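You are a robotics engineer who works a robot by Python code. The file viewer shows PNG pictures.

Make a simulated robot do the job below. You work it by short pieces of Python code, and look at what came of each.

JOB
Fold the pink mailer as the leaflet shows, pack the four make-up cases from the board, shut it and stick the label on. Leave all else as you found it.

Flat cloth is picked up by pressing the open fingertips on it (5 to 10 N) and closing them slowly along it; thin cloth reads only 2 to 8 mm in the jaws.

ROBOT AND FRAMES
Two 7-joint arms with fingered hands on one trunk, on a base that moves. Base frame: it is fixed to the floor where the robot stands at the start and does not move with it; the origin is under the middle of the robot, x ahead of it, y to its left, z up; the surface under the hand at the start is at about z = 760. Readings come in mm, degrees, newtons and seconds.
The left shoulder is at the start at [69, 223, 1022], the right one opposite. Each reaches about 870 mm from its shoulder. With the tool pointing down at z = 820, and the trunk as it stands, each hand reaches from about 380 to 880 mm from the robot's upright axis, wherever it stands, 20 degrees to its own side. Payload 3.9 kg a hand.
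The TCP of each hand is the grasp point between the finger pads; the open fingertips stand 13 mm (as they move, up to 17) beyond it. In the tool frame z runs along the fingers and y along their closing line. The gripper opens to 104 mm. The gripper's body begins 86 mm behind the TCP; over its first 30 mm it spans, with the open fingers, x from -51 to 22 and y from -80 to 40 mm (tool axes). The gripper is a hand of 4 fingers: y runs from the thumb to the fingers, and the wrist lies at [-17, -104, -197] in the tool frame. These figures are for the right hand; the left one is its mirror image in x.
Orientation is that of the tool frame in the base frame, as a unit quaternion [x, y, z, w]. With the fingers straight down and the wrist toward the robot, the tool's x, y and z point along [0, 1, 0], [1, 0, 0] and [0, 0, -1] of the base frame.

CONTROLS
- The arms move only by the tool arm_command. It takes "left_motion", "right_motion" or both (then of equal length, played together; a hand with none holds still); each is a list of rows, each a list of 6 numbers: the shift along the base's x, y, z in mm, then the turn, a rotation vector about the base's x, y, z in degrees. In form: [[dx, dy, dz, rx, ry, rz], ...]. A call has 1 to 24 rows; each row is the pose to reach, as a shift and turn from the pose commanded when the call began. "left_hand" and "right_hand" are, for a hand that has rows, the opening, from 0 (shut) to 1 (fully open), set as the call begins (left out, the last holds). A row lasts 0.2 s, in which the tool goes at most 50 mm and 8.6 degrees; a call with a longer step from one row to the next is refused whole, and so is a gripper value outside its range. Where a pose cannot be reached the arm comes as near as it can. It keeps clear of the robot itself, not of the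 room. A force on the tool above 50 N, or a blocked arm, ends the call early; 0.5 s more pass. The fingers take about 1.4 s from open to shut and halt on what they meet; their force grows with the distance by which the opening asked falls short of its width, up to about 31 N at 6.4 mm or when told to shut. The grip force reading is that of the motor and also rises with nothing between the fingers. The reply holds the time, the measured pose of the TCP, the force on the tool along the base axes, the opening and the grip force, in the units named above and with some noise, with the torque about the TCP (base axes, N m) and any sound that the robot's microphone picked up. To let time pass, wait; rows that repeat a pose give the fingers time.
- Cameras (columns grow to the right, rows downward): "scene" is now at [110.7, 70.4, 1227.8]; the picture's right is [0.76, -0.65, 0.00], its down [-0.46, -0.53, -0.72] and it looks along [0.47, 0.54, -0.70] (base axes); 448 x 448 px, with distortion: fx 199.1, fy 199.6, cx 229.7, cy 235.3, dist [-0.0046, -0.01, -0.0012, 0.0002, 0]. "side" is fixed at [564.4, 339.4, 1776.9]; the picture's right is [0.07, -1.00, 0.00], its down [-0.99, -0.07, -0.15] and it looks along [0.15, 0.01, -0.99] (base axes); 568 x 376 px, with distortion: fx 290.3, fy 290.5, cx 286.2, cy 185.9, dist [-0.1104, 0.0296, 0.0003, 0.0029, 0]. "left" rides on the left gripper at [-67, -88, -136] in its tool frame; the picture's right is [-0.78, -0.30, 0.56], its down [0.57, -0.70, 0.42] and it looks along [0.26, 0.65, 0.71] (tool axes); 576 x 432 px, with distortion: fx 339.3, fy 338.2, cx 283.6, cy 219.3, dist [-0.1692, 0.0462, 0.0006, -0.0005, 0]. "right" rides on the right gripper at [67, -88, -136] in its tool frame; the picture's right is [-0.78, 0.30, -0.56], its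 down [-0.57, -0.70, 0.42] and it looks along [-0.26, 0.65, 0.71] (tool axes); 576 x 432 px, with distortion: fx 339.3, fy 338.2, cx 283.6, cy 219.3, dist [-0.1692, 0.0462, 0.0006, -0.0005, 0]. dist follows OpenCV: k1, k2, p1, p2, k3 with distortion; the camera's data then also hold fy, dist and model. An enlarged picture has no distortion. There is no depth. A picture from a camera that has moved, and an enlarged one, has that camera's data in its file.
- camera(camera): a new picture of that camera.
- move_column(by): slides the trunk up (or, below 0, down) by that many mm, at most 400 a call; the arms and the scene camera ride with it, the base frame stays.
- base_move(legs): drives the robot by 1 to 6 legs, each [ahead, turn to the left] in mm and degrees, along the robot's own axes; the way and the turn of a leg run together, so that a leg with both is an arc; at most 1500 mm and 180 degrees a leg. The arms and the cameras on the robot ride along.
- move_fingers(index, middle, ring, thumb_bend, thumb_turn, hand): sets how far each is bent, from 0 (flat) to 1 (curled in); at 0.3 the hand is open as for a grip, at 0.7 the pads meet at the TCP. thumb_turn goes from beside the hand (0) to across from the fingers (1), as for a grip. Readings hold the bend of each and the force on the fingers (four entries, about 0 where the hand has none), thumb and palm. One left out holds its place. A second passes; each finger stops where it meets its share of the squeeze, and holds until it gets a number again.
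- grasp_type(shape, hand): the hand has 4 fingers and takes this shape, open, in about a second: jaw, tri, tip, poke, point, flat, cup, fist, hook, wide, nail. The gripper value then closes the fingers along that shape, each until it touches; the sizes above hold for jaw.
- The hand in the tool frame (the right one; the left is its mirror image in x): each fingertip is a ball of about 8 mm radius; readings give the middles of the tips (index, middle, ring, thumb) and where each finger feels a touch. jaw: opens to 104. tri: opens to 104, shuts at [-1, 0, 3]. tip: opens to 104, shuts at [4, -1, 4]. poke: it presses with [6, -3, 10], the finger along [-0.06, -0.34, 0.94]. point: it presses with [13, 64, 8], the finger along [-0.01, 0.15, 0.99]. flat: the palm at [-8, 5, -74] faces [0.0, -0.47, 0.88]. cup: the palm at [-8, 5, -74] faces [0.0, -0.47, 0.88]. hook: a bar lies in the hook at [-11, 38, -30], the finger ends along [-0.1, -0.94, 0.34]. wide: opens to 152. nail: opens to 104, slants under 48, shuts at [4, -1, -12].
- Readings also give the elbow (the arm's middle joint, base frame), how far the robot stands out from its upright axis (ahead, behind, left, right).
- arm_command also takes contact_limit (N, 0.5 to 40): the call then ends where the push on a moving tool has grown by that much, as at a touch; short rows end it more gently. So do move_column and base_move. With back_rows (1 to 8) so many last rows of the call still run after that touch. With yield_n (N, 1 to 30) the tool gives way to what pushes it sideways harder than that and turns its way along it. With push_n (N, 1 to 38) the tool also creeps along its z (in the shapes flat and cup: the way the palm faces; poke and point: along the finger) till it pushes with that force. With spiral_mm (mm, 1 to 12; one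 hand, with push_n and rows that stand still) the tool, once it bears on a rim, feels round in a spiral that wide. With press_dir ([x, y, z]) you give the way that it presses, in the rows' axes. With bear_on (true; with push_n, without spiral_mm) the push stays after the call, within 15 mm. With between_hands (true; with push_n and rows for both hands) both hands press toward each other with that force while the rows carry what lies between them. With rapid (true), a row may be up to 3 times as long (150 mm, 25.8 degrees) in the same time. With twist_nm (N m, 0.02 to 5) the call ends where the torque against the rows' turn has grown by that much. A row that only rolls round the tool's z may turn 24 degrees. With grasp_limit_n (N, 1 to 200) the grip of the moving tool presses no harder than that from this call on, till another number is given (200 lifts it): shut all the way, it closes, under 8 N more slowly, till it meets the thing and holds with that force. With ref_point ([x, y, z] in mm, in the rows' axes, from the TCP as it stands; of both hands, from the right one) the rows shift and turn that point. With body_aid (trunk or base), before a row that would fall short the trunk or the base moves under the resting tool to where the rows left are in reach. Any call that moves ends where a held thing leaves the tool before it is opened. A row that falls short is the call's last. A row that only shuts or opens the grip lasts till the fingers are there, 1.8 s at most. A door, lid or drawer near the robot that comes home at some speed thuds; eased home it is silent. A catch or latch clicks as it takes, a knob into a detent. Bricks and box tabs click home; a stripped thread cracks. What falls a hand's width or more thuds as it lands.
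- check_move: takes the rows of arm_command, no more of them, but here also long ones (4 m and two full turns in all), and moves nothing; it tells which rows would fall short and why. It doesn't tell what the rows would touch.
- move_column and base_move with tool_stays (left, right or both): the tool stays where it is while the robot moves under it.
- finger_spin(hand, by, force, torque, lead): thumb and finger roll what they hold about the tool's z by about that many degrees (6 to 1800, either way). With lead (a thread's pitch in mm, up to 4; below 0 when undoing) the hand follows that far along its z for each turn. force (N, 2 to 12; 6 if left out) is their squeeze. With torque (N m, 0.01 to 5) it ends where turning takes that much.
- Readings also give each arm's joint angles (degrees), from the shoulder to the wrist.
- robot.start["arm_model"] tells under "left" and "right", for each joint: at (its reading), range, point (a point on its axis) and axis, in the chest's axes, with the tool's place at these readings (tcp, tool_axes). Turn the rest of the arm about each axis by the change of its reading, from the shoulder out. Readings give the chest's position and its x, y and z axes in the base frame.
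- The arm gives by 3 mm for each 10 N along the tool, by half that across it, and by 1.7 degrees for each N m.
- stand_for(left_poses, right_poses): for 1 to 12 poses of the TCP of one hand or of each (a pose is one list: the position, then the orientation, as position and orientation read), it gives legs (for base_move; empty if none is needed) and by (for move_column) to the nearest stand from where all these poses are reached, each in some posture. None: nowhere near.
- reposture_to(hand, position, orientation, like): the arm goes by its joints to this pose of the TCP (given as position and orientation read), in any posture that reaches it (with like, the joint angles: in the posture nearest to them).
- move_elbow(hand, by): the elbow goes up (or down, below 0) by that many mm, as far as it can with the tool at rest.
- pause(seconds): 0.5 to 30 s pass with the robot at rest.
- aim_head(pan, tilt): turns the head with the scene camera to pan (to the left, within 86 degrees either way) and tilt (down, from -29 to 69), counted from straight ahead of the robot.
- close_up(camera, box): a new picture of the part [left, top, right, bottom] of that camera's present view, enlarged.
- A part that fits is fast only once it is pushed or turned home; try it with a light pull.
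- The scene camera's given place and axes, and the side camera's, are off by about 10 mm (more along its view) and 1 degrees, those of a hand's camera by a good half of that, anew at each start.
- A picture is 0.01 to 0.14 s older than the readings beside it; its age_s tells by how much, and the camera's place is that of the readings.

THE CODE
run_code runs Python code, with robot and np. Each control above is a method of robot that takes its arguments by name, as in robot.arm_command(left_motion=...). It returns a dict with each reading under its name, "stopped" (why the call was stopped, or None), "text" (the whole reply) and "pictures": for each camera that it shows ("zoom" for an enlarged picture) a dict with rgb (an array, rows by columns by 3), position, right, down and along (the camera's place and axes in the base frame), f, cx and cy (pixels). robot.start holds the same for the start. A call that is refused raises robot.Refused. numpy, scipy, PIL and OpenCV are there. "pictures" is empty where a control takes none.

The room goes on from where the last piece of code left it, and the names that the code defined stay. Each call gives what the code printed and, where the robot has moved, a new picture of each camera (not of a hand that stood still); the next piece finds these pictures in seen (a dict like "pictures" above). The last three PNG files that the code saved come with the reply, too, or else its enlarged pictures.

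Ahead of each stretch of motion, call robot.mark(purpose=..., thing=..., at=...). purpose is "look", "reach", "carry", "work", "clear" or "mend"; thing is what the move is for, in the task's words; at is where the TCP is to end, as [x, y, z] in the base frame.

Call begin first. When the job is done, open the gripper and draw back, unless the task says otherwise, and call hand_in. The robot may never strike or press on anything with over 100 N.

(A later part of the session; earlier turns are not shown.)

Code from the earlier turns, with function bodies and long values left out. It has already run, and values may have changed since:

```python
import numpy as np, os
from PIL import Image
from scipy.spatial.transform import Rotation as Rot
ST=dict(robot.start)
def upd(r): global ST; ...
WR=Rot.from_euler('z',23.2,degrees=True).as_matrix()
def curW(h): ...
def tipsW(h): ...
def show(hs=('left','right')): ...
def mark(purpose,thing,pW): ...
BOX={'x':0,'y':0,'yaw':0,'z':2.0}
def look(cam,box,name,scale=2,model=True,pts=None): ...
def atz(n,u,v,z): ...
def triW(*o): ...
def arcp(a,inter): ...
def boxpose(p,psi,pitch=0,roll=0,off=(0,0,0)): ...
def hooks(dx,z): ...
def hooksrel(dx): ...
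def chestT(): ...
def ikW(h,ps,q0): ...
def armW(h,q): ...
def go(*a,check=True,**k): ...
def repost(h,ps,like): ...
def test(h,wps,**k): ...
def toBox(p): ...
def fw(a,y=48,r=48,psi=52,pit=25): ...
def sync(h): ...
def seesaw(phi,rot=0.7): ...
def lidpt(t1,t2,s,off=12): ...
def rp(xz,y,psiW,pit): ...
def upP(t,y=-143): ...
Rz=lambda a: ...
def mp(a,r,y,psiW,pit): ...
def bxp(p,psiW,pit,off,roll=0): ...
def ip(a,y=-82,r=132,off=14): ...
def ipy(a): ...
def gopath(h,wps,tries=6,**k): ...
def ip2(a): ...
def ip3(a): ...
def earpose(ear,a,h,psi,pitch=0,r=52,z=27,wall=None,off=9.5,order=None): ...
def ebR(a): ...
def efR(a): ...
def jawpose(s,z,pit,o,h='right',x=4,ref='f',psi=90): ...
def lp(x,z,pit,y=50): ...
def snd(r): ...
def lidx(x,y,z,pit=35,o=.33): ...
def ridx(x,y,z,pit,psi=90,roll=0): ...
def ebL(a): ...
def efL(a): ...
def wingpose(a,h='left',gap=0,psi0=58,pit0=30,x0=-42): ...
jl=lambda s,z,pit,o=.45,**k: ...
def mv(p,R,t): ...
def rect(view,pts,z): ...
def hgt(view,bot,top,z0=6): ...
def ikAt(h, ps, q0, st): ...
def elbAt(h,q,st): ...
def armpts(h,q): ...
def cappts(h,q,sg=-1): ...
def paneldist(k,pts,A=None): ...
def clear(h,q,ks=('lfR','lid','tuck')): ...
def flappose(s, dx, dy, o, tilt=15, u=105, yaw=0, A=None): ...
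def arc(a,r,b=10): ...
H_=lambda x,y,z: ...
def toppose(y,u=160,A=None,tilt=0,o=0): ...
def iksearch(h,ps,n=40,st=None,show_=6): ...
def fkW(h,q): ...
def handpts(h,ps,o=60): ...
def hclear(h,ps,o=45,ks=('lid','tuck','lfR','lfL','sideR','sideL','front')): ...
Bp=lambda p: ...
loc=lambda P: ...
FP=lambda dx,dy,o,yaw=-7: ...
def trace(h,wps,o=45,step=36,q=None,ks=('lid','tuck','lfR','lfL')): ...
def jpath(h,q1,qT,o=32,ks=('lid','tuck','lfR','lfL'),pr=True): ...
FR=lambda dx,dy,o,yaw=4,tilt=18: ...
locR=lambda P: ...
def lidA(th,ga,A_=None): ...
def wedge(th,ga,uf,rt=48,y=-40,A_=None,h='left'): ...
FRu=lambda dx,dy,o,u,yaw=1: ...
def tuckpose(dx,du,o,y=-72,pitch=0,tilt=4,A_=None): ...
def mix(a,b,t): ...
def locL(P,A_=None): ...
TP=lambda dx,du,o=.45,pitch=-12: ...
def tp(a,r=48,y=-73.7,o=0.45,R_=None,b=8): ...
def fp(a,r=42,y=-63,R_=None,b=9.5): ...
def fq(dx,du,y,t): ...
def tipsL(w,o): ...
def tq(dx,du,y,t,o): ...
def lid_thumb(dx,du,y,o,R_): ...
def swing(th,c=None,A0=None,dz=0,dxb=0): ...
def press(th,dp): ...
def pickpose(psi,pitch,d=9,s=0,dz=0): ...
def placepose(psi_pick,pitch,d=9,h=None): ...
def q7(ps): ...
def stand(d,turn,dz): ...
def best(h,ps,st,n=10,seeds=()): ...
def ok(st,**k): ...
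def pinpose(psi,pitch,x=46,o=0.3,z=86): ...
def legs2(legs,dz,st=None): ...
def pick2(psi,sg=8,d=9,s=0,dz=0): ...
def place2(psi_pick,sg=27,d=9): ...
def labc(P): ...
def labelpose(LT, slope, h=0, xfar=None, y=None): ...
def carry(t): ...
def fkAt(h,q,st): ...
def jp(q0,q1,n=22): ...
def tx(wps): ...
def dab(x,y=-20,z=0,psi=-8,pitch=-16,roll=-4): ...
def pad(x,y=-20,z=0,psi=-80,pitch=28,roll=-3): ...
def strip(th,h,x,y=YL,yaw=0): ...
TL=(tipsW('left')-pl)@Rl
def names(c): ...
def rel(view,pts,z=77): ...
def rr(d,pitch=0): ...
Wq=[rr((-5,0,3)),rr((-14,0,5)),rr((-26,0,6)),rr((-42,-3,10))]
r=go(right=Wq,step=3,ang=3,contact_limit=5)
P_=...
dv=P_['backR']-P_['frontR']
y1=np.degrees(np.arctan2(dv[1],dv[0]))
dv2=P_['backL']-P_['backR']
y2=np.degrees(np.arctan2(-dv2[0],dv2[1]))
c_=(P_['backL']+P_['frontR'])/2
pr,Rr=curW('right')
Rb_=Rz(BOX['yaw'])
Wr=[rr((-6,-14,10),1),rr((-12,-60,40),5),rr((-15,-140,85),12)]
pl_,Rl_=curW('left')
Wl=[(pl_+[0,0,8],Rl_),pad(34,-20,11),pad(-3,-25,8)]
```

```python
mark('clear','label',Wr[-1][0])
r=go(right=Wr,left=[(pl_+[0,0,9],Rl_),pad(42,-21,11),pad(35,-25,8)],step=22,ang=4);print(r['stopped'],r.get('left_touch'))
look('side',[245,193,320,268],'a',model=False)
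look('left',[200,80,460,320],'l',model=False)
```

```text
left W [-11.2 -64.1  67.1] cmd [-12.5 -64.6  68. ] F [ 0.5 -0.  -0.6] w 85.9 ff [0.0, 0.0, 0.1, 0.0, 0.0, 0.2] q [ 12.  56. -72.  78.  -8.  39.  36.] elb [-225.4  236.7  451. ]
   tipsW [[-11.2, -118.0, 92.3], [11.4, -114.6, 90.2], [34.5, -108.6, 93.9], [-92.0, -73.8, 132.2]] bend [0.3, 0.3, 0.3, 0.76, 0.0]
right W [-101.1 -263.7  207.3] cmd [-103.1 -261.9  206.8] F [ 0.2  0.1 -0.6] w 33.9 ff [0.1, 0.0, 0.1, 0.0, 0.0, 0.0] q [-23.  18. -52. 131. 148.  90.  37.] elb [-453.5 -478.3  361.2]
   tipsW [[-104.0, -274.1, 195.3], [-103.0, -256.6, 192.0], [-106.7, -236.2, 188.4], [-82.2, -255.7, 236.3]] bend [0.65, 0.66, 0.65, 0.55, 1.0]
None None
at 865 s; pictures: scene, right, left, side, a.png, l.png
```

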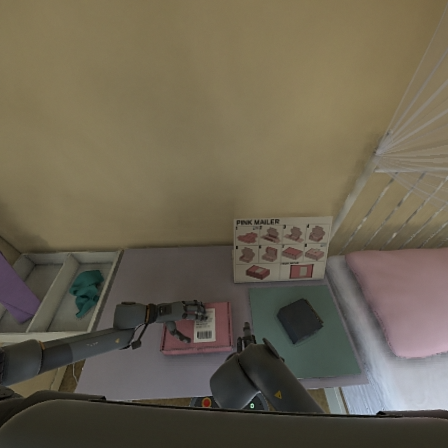

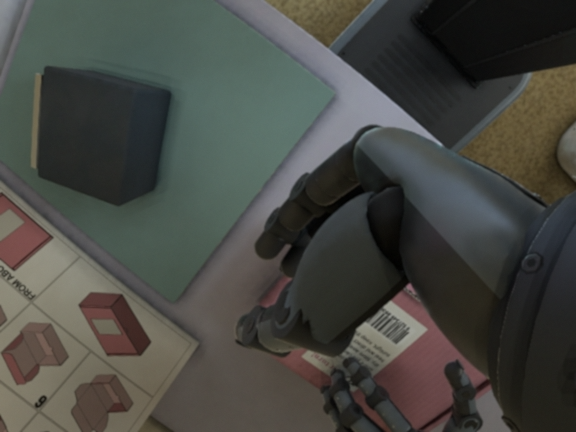

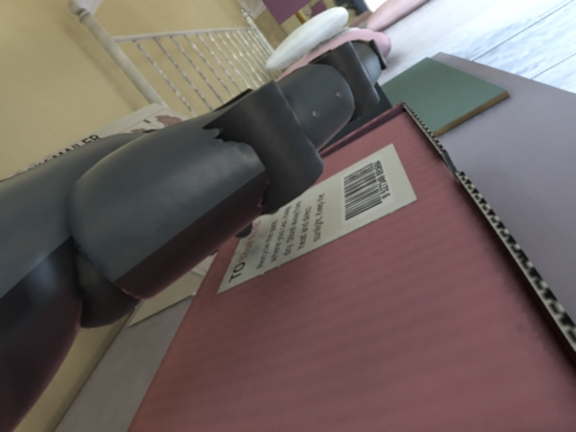

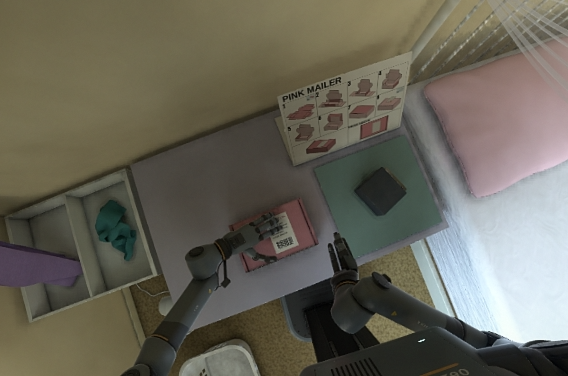

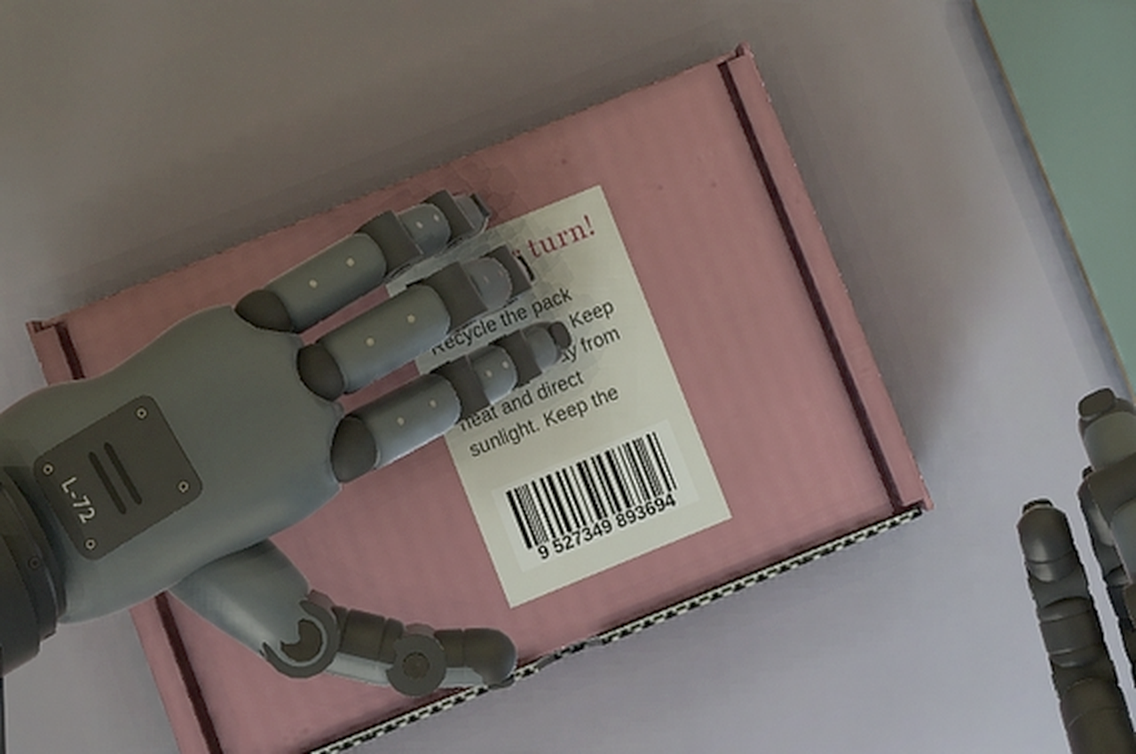

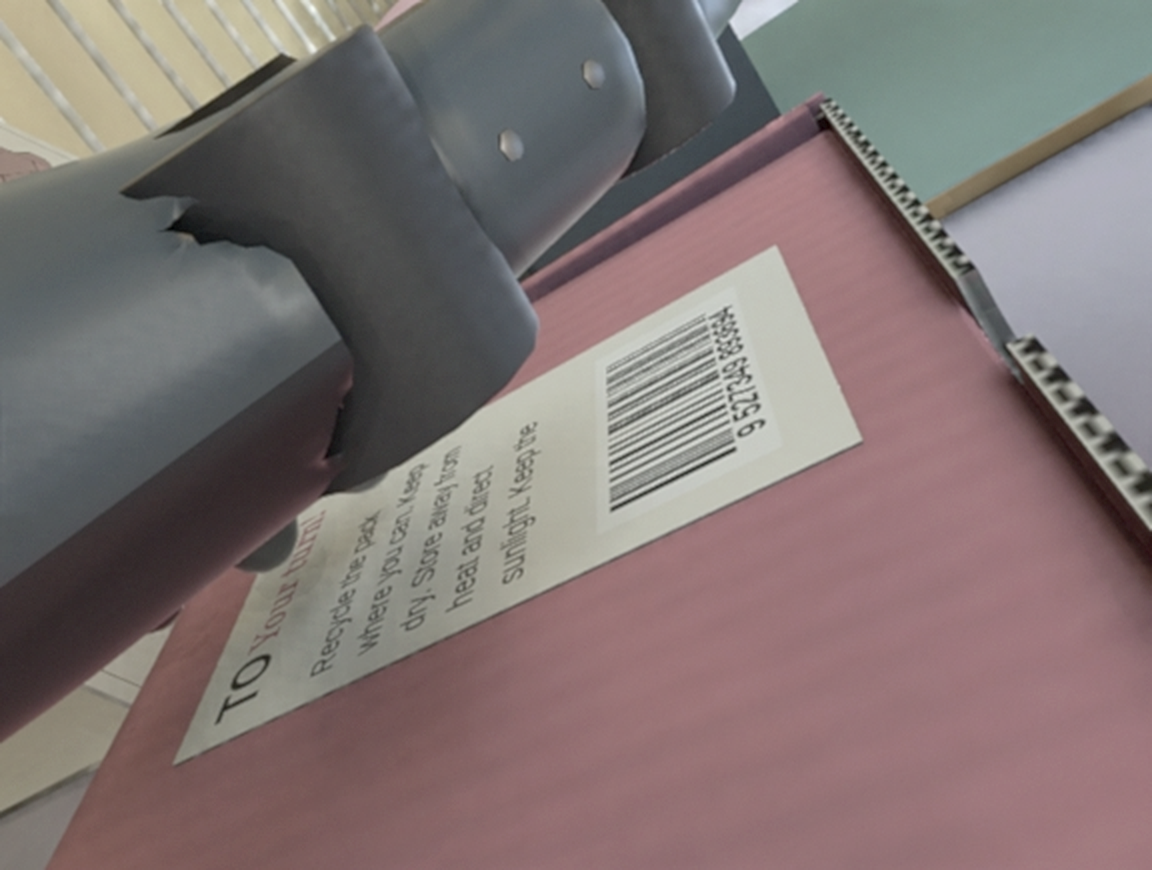

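```python
def press(x,y,lim,zmin=-12,first=5):
    mark('work','label',pad(x,y,-3)[0])
    r=go(left=[pad(x,y,first),pad(x,y,zmin)],step=2.0,ang=3,contact_limit=lim,quiet=True)
    print((x,y),'F',np.round(np.array(ST['left_contact_force'])@WR,1),'ff',ST['left_finger forces'],[toBox(t).round(1).tolist() for t in tipsW('left')[:3]],bool(r['stopped']),r.get('sound'))
    return r
def hop(x,y,z=6):
    p,R=curW('left');q=pad(x,y,z);up=np.array([p[0],p[1],q[0][2]+1])
    mark('reach','label',q[0])
    return go(left=[(up,R),q],step=14,ang=5,quiet=True)
press(35,-25,8)
hop(-3,-25)
press(-3,-25,7)
look('left',[200,40,500,320],'l',model=False)
look('side',[245,193,320,268],'a',model=False)
```

```text
>> ['left_touch: [-, [14.3, 58.9, 12.4], -, -]']
STOPPED stopped in row 9 (left hand): the force on the tool changed by as much as was asked; the commanded pose now lies on the row's line, as far along as the tool got
(35, -25) F [ 1.6 -2.3  6.1] ff [0.1, 4.8, 0.0, 0.0, 0.1, 0.0] [[12.3, -27.2, 83.1], [35.4, -23.7, 79.4], [59.2, -18.2, 83.1]] True None
>> ['left_touch: [-, [14.4, 58.1, 12.3], -, -]']
STOPPED stopped in row 10 (left hand): the force on the tool changed by as much as was asked; the commanded pose now lies on the row's line, as far along as the tool got
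(-3, -25) F [ 0.  -1.7  4.8] ff [0.1, 3.4, 0.0, 0.1, 0.0, 0.0] [[-24.2, -28.5, 83.8], [-2.0, -24.5, 81.9], [22.0, -19.2, 84.8]] True None
at 871 s; pictures: scene, left, side, l.png, a.png
```

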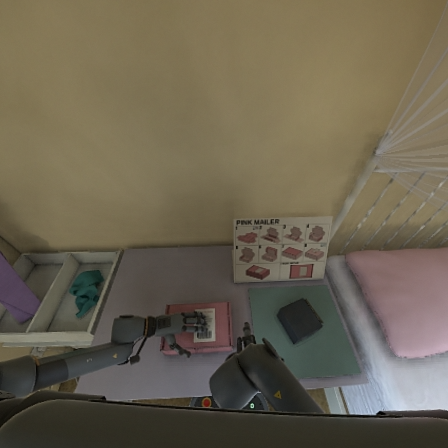

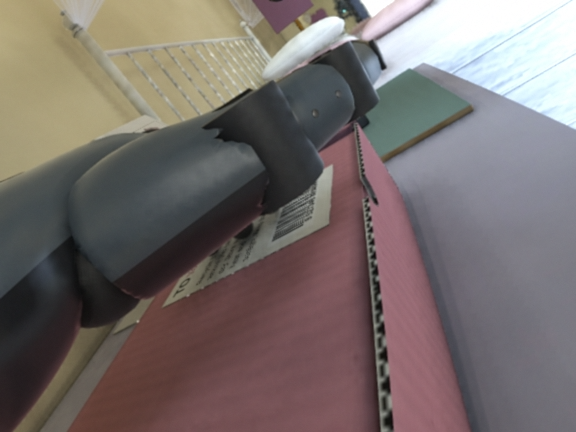

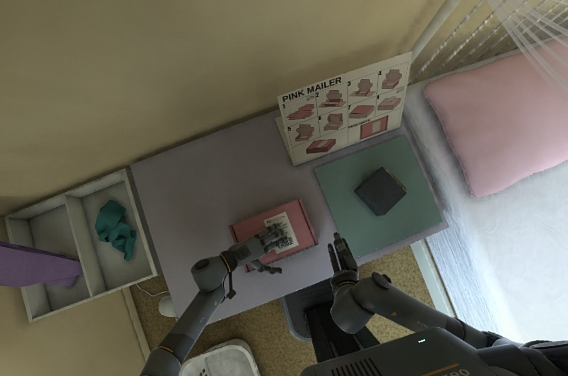

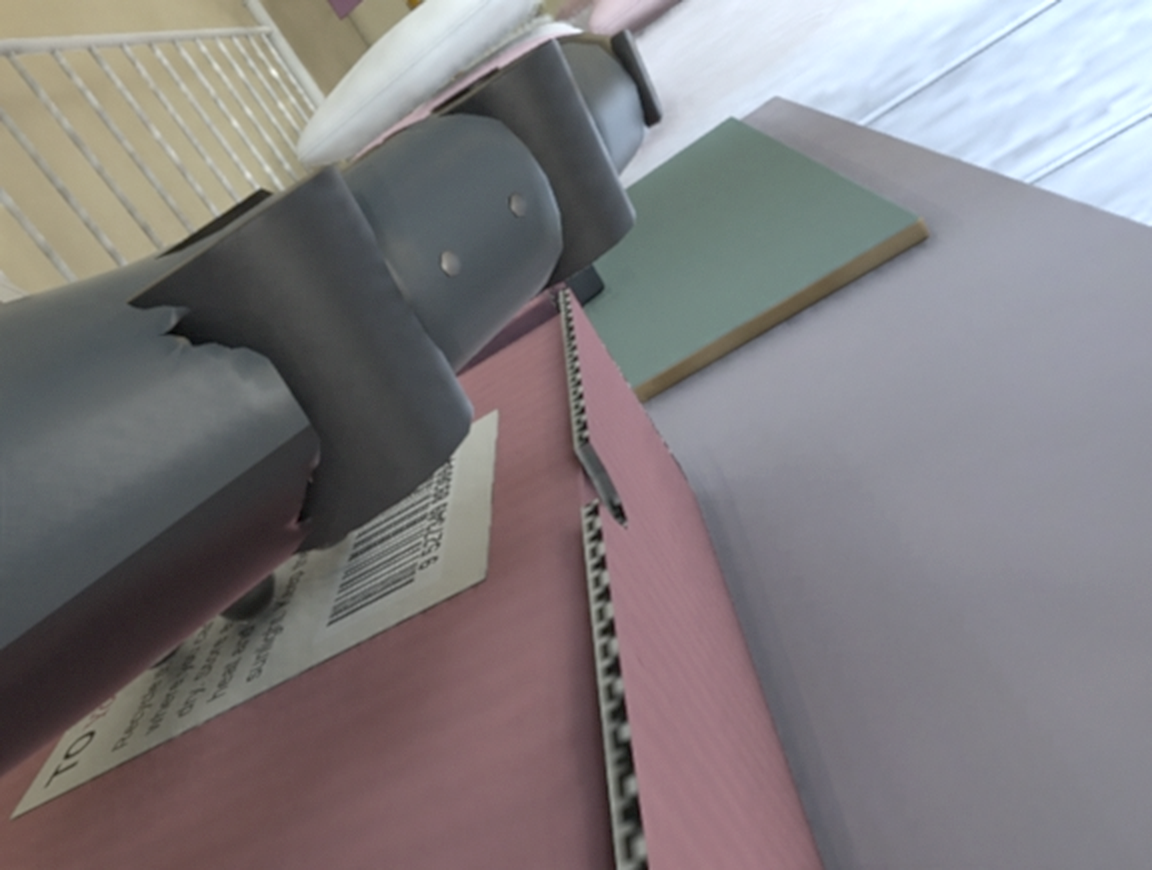

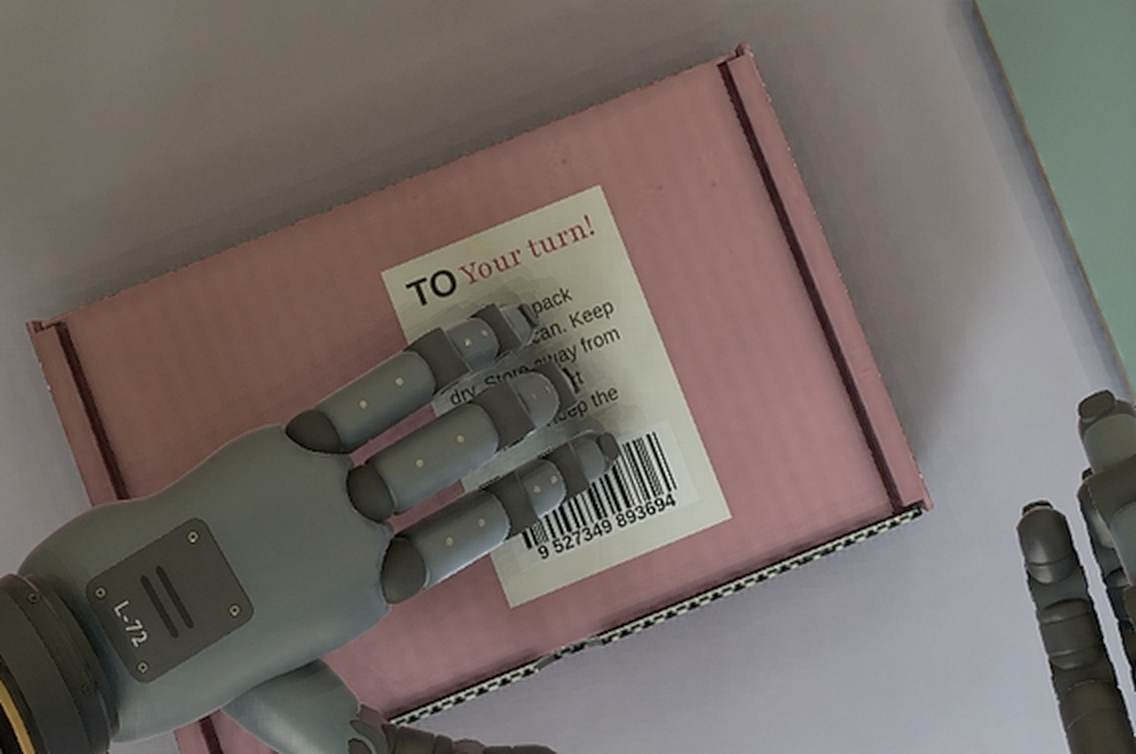

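```python
p,R=curW('left');mark('work','label',p-[0,0,2])
r=go(left=[(p-[0,0,1],R),(p-[0,0,2],R),(p-[0,0,2],R)],raw=True,quiet=True);print(np.round(np.array(ST['left_contact_force'])@WR,1),ST['left_finger forces'])
hop(-41,-25,5)
press(-41,-25,10,zmin=-13,first=3)
look('left',[200,40,500,320],'l',model=False)
look('side',[245,193,320,268],'a',model=False)
```

```text
>> ['left_touch: [-, [14.1, 60.6, 10.6], -, -]']
[ 0.2 -0.6  5.3] [0.0, 5.5, 0.1, 0.0, 0.1, 0.0]
>> ['left_touch: [-, [15.2, 58.8, 12.0], -, -]']
STOPPED stopped in row 10 (left hand): the force on the tool changed by as much as was asked; the commanded pose now lies on the row's line, as far along as the tool got
(-41, -25) F [-0.7 -1.8  4.8] ff [0.0, 4.6, 0.0, 0.1, 0.0, 0.1] [[-63.9, -28.7, 81.8], [-41.3, -25.3, 78.7], [-17.4, -19.6, 81.8]] True None
at 876 s; pictures: scene, left, side, l.png, a.png
```

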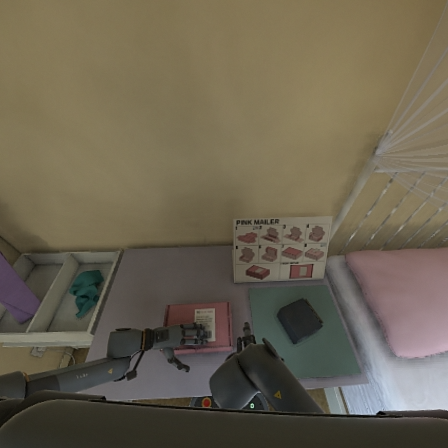

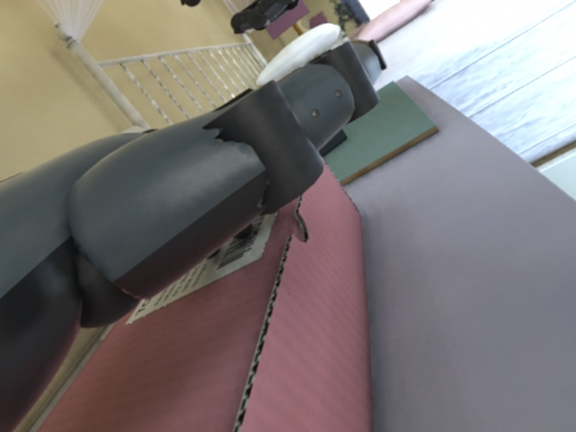

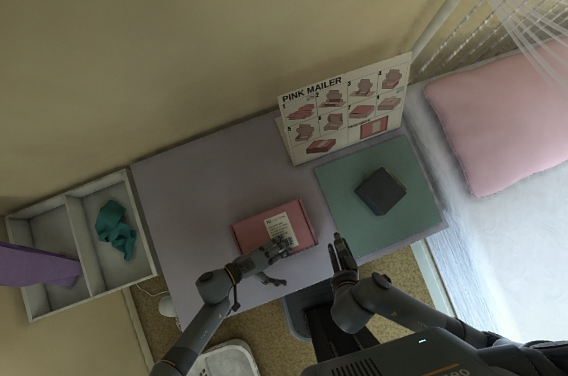

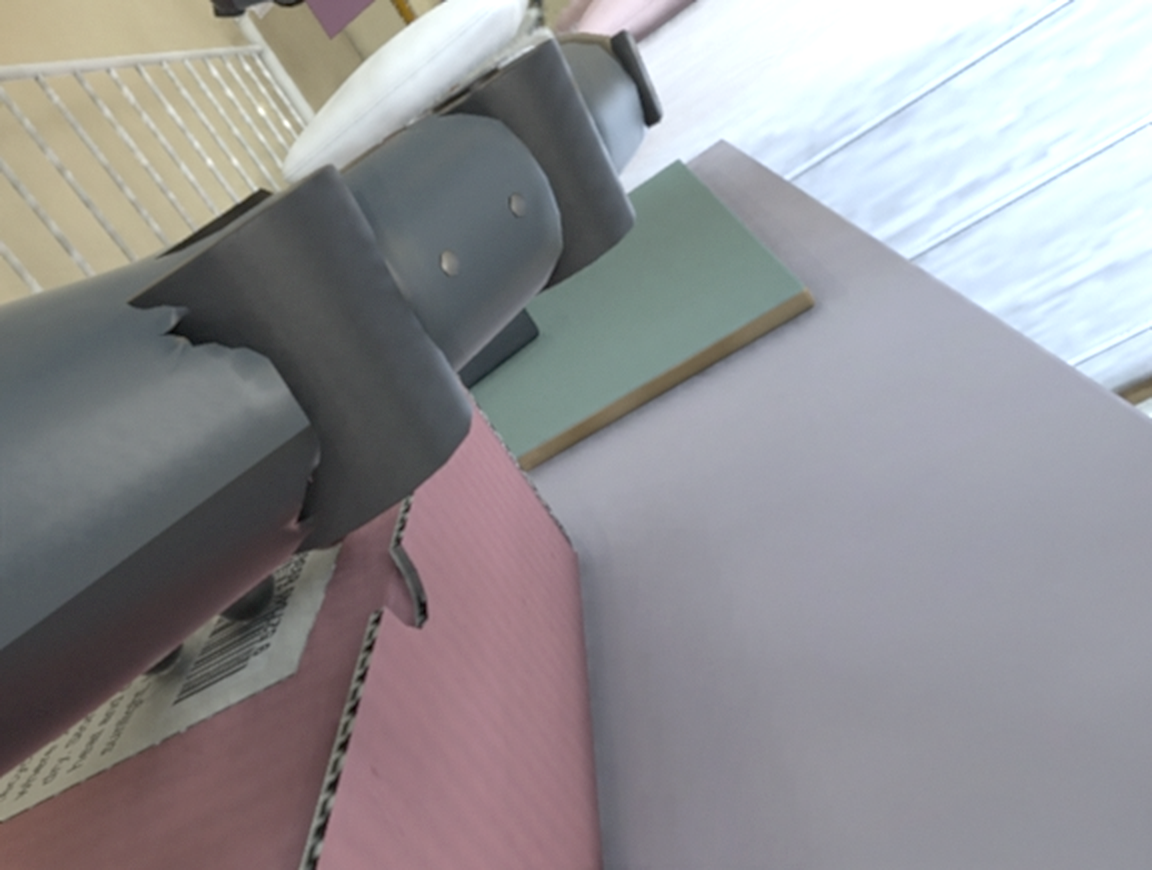

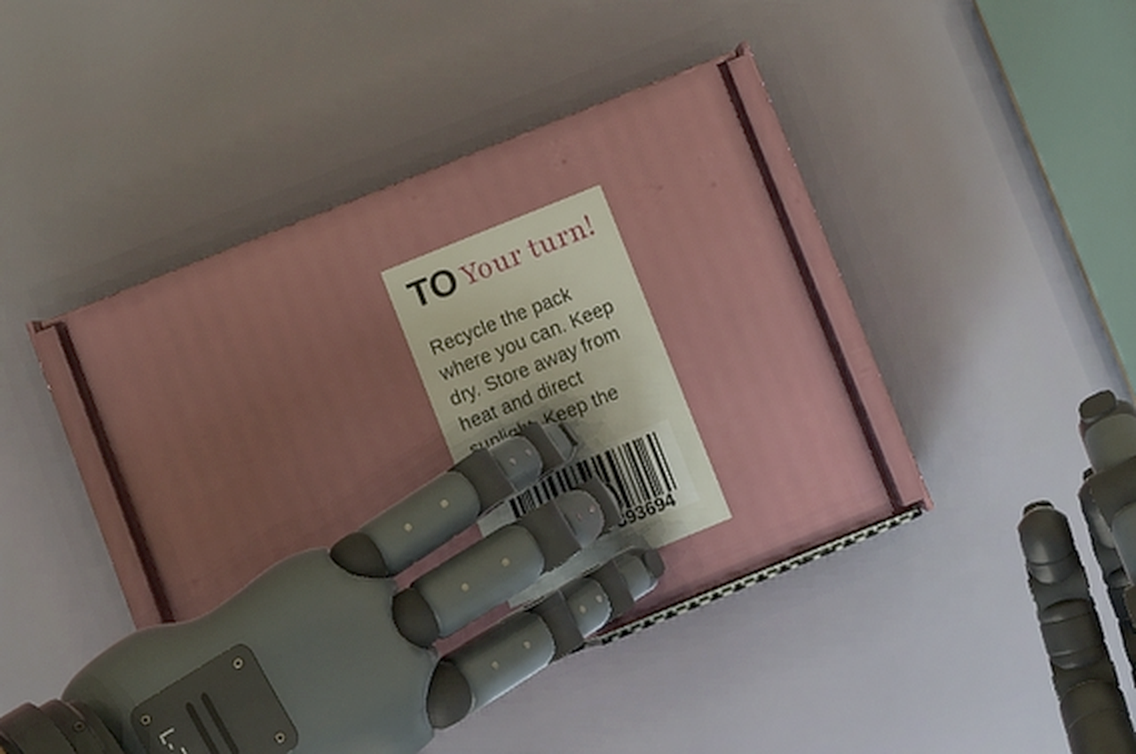

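```python
mark('work','label',curW('left')[0])
r=robot.move_fingers(hand='left',index=0.32,ring=0.32);upd(r);print(ST['left_finger forces'],[toBox(t).round(1).tolist() for t in tipsW('left')[:3]])
hop(-28,-48,3);press(-28,-48,12,zmin=-13,first=1)
hop(22,-48,4);press(22,-48,12,zmin=-12,first=2)
look('side',[245,193,320,268],'a',model=False)
```

```text
[0.4, 0.1, 2.2, 0.1, 0.0, 0.0] [[-64.0, -26.1, 78.5], [-40.8, -24.1, 80.1], [-17.4, -16.9, 78.3]]
>> ['left_touch: [-, [15.6, 58.1, 11.9], [35.3, 52.0, 7.4], -]']
STOPPED stopped in row 9 (left hand): the force on the tool changed by as much as was asked; the commanded pose now lies on the row's line, as far along as the tool got
(-28, -48) F [-0.4  0.4  6.5] ff [0.0, 5.5, 1.1, 0.0, 0.1, 0.1] [[-51.9, -52.9, 81.9], [-29.1, -48.5, 79.9], [-7.0, -41.8, 79.1]] True None
>> ['left_touch: [[-10.8, 51.8, 9.6], [12.7, 55.6, 9.6], -, -]']
STOPPED stopped in row 9 (left hand): the force on the tool changed by as much as was asked; the commanded pose now lies on the row's line, as far along as the tool got
(22, -48) F [-0.3 -0.1  2.6] ff [1.8, 1.0, 0.1, 0.0, 0.2, 0.0] [[-2.2, -45.5, 79.8], [20.7, -44.4, 80.3], [43.8, -37.6, 81.6]] True None
at 885 s; pictures: scene, left, side, a.png
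```

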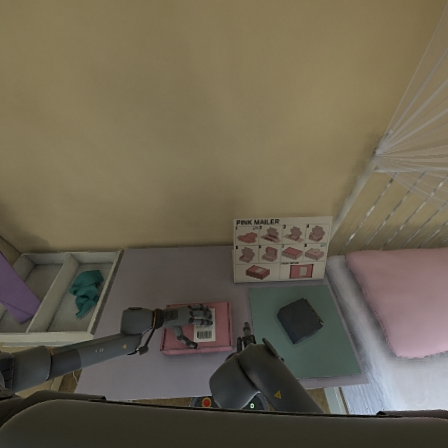

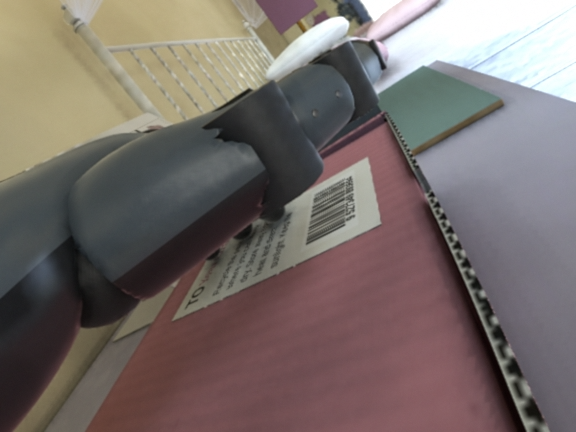

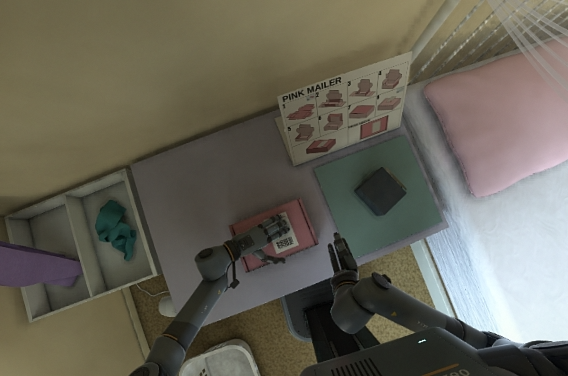

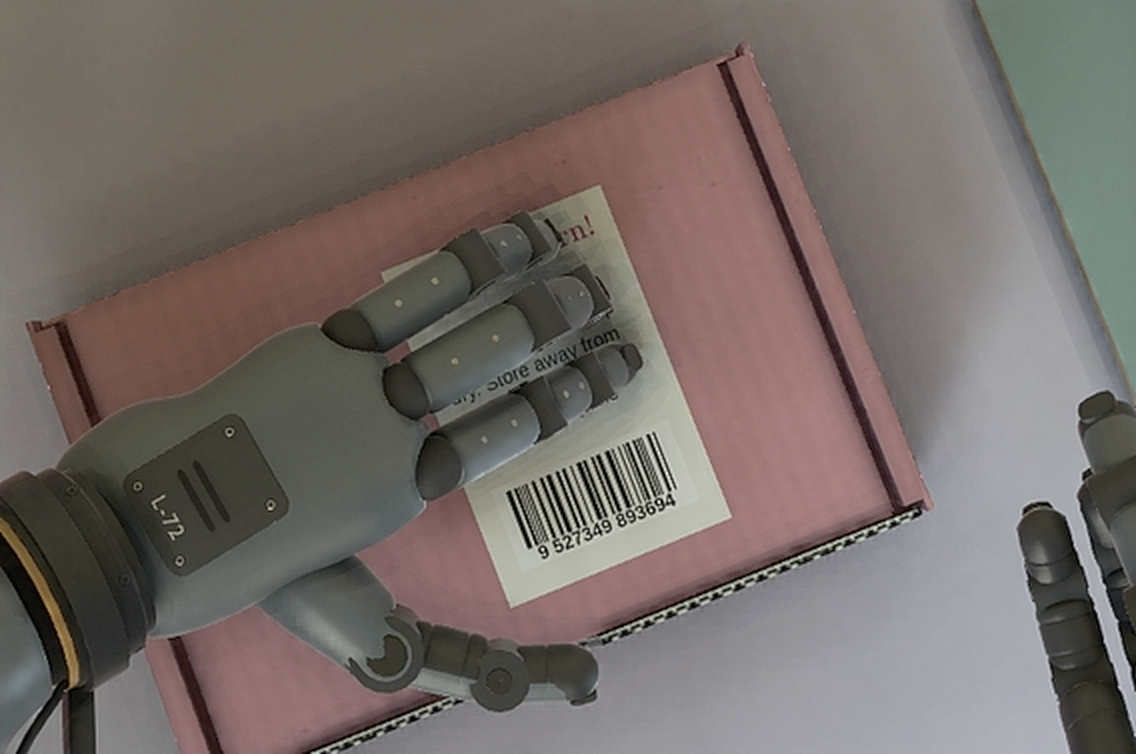

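```python
hop(22,-5,4);press(22,-5,12,zmin=-12,first=2)
hop(-28,-5,4);press(-28,-5,12,zmin=-13,first=1)
look('side',[245,193,320,268],'a',model=False)
```

```text
>> ['left_touch: [[-11.1, 50.3, 9.8], [12.3, 53.4, 11.3], -, -]']
STOPPED stopped in row 8 (left hand): the force on the tool changed by as much as was asked; the commanded pose now lies on the row's line, as far along as the tool got
(22, -5) F [-0.6 -0.6  2.5] ff [2.9, 0.7, 0.1, 0.1, 0.1, 0.0] [[-0.5, -4.3, 79.4], [24.1, -5.2, 81.2], [46.5, 1.0, 84.1]] True None
>> ['left_touch: [-, [14.1, 57.1, 11.1], [34.7, 52.4, 6.2], -]']
STOPPED stopped in row 9 (left hand): the force on the tool changed by as much as was asked; the commanded pose now lies on the row's line, as far along as the tool got
(-28, -5) F [-0.5  0.2  4.1] ff [0.0, 2.5, 1.5, 0.1, 0.0, 0.1] [[-51.0, -8.5, 82.8], [-28.3, -3.3, 80.6], [-7.1, 3.6, 80.0]] True None
at 892 s; pictures: scene, left, side, a.png
```

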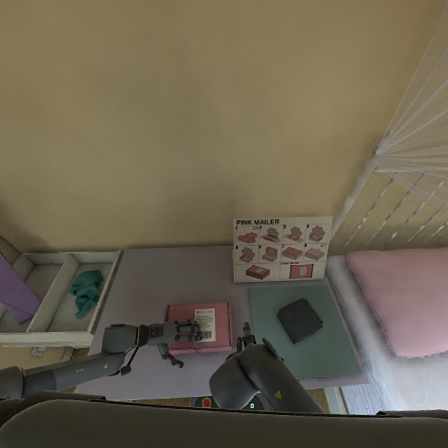

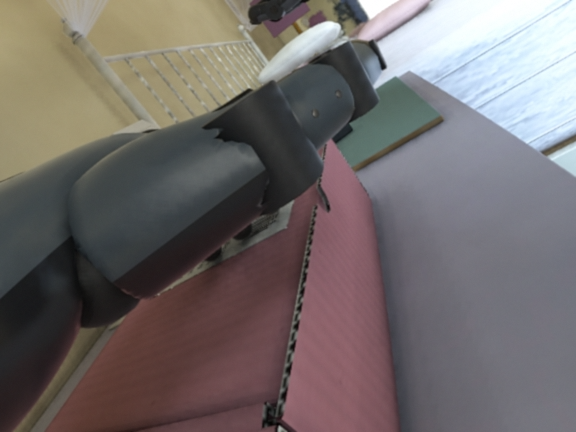

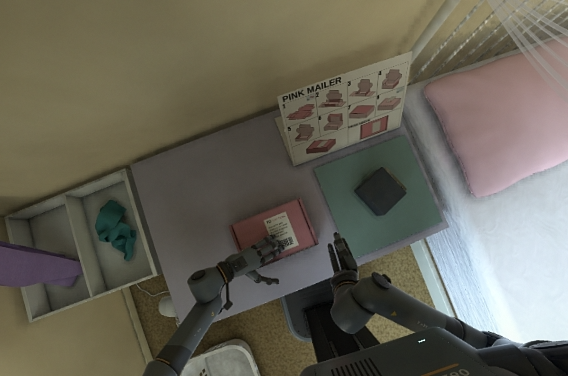

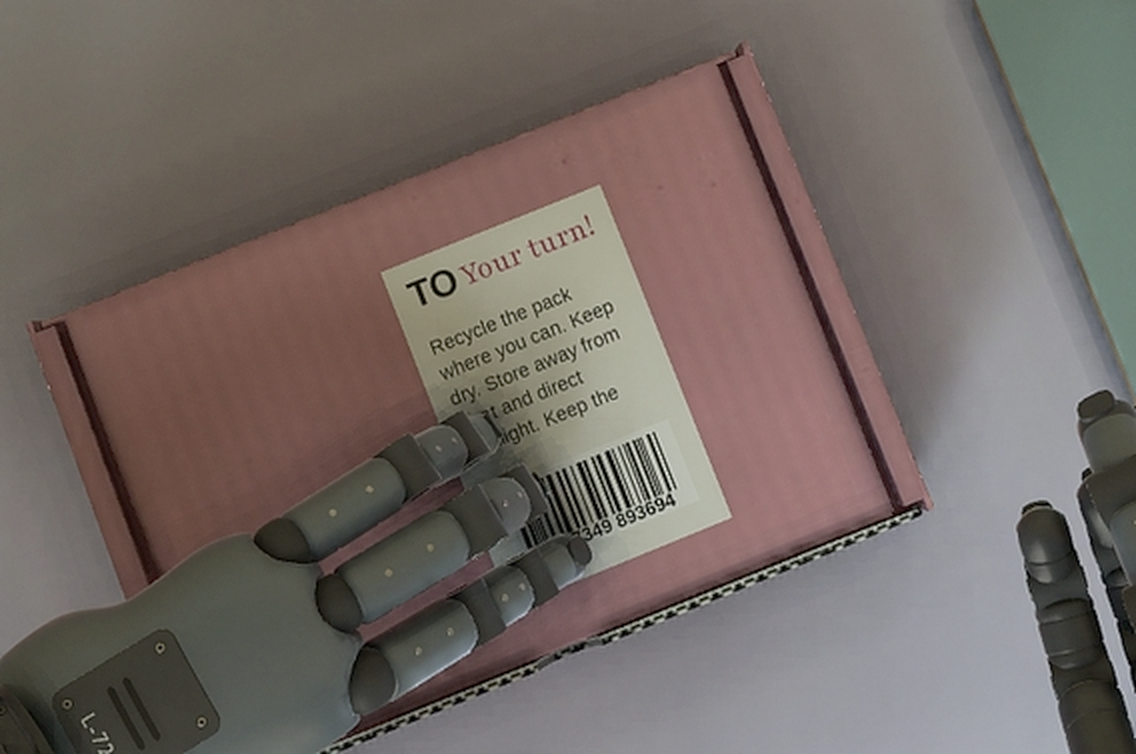

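```python
p,R=curW('left');mark('clear','label',pad(-28,70,150)[0])
r=go(left=[(p+[0,0,12],R),pad(-28,10,45),pad(-28,30,85)],step=20,ang=5,quiet=True);print(r['stopped'])
pr,Rr=curW('right')
r=go(left=[pad(-28,50,120),pad(-28,75,150)],right=[(pr+[0,-8,15],Rr),(pr+[0,-15,30],Rr)],step=11,ang=5,left_hand=1.0,right_hand=1.0);print(r['stopped'])
look('side',[245,193,325,268],'a',model=False)
look('scene',[155,290,245,362],'b',model=False)
look('left',None,'l',model=False)
```

```text
None
left W [-79.4  33.1 210. ] cmd [-78.6  33.4 210. ] F [-0.9 -0.6  0.1] w 98.9 ff [0.1, 0.0, 0.0, 0.0, 0.0, 0.0] q [ -9.  91. -56. 110.  -1.  43.  32.] elb [-289.4  311.4  604.3]
   tipsW [[-78.7, -21.7, 235.6], [-56.9, -16.9, 233.4], [-33.0, -11.3, 236.3], [-91.3, 83.9, 179.8]] bend [0.32, 0.3, 0.3, 0.32, 0.98]
right W [-102.2 -278.3  235.2] cmd [-101.1 -278.7  237.3] F [-0.4  0.1  0. ] w 151.6 ff [0.0, 0.1, 0.0, 0.0, 0.0, 0.0] q [-24.  19. -50. 138. 149.  93.  34.] elb [-454.5 -484.5  365.3]
   tipsW [[-152.6, -305.0, 173.5], [-152.6, -280.6, 165.7], [-154.4, -253.4, 162.9], [-76.2, -263.2, 314.8]] bend [0.14, 0.16, 0.13, 0.0, 0.96]
None
at 896 s; pictures: scene, right, left, side, a.png, b.png, l.png
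```

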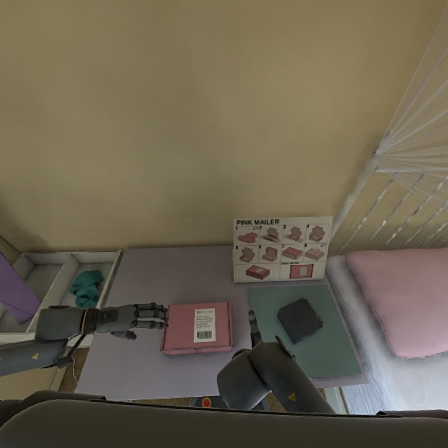

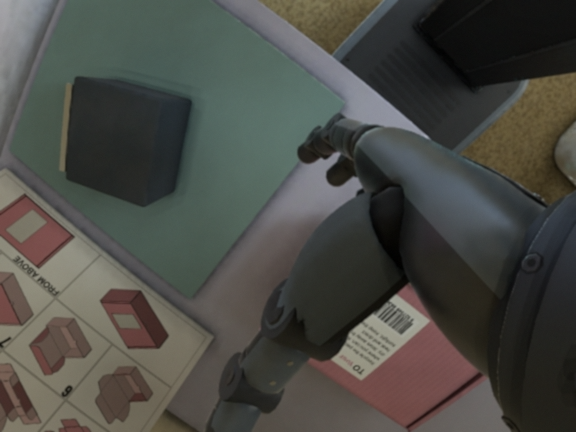

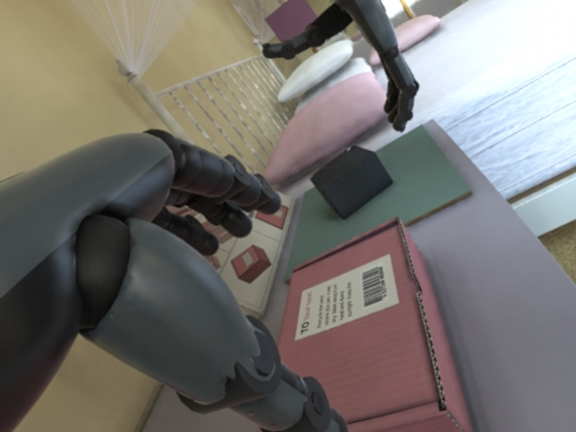

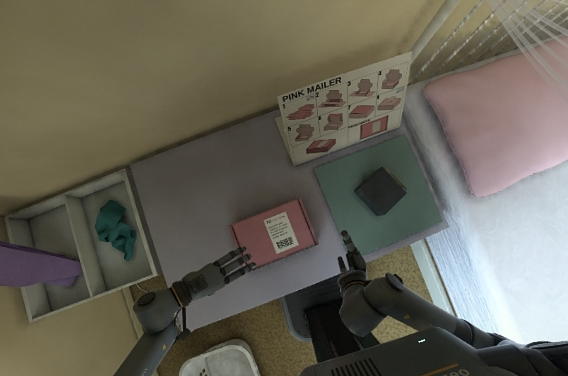

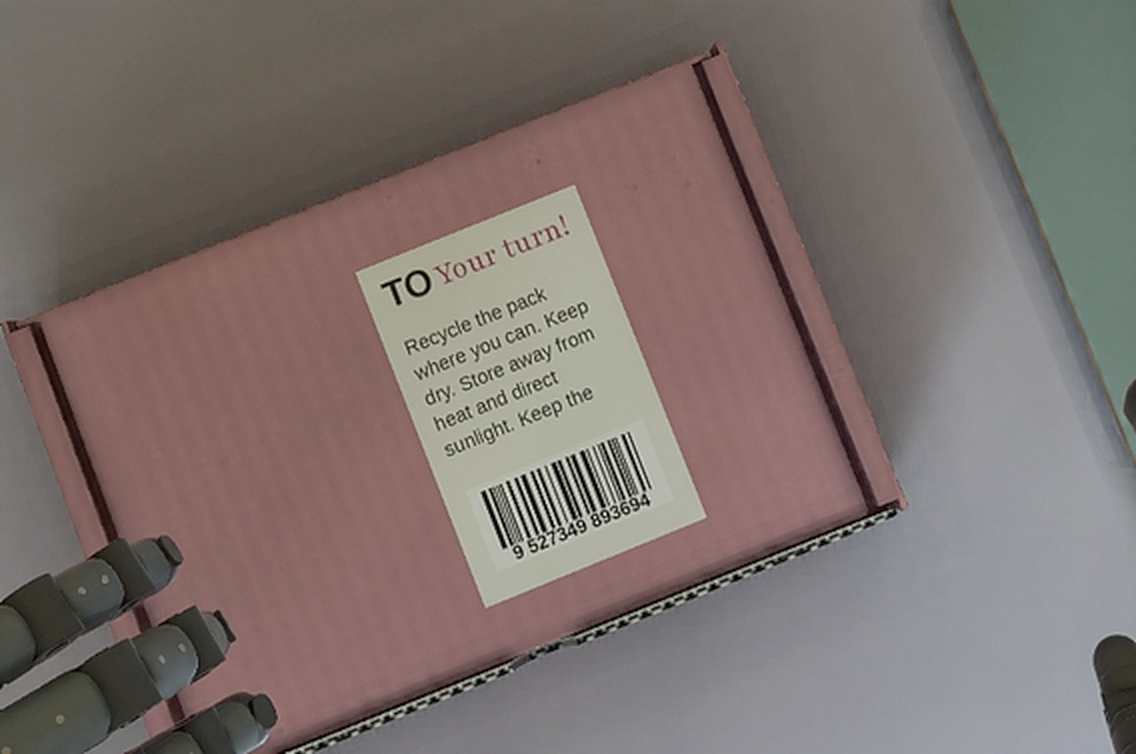

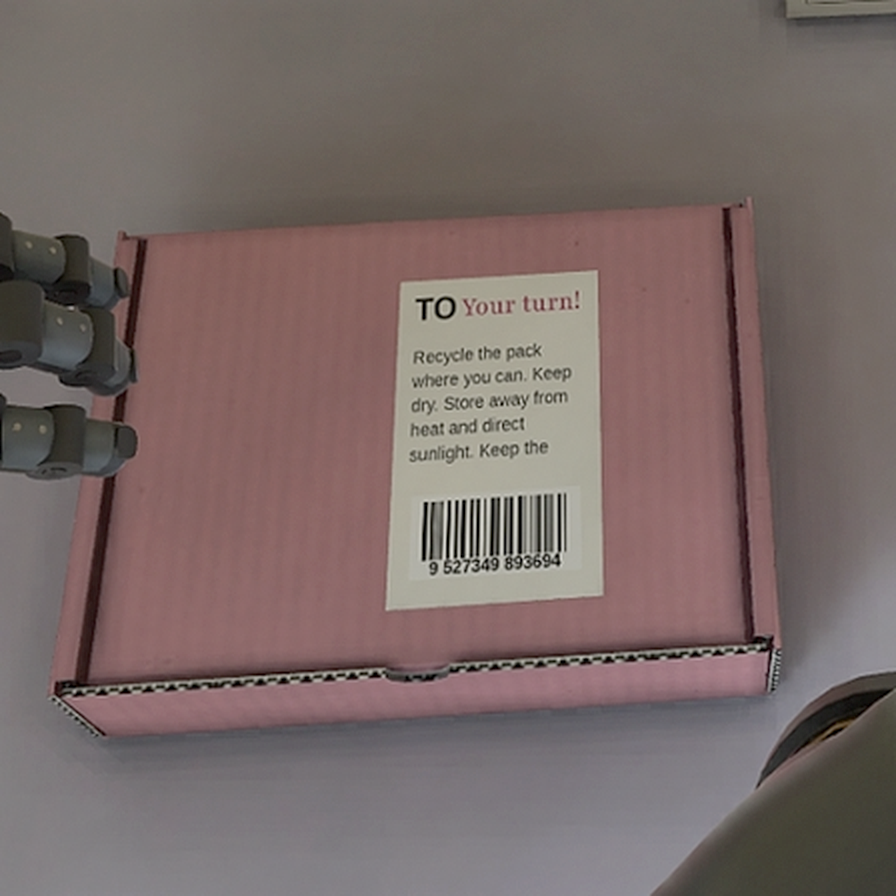

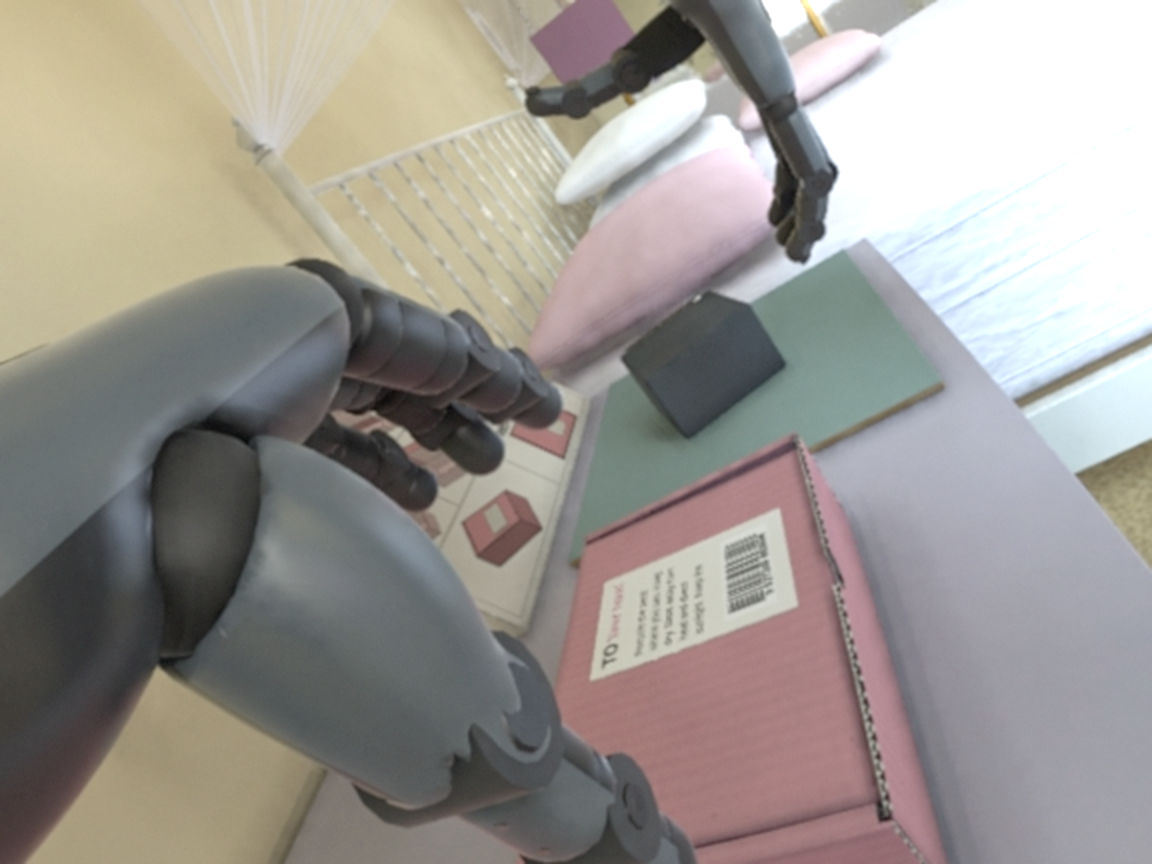

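```python
C_={}
for nm,a,b in [('fl',(356,271),(400,282)),('fr',(576,185),(597,270)),('nr',(706,518),(604,596)),('nl',(486,607),(386,610)),('backR',(718,43),(749,198)),('backL',(3,323),(119,231)),('frontR',(907,508),(781,650))]:
    X,e=triW(('a',*a),('b',*b));C_[nm]=toBox(X);print(nm,C_[nm].round(1),e)
print('centre',np.mean([C_[k] for k in('fl','fr','nr','nl')],0).round(1))
s0=robot.start['pictures']['side']['rgb'];s1=robot.camera(camera='side')['pictures']['side']['rgb']
Image.fromarray(np.vstack([s0,s1])).resize((1136,1504),Image.LANCZOS).save('cmp.png')
look('left',[270,200,490,432],'l',model=False)
```

```text
fl [53.7 14.  77.3] [1. 1.]
fr [ 53.5 -62.   78.4] [0.9 0.9]
nr [-60.1 -62.5  73.1] [0.4 0.4]
nl [-60.3  13.2  74.3] [0.8 0.8]
backR [  79.8 -122.3   76.1] [0.6 0.6]
backL [ 79.4 124.7  79.1] [0.9 0.9]
frontR [ -80.7 -123.5   73.3] [0.5 0.5]
centre [ -3.3 -24.3  75.8]
at 896 s; pictures: cmp.png, l.png
```

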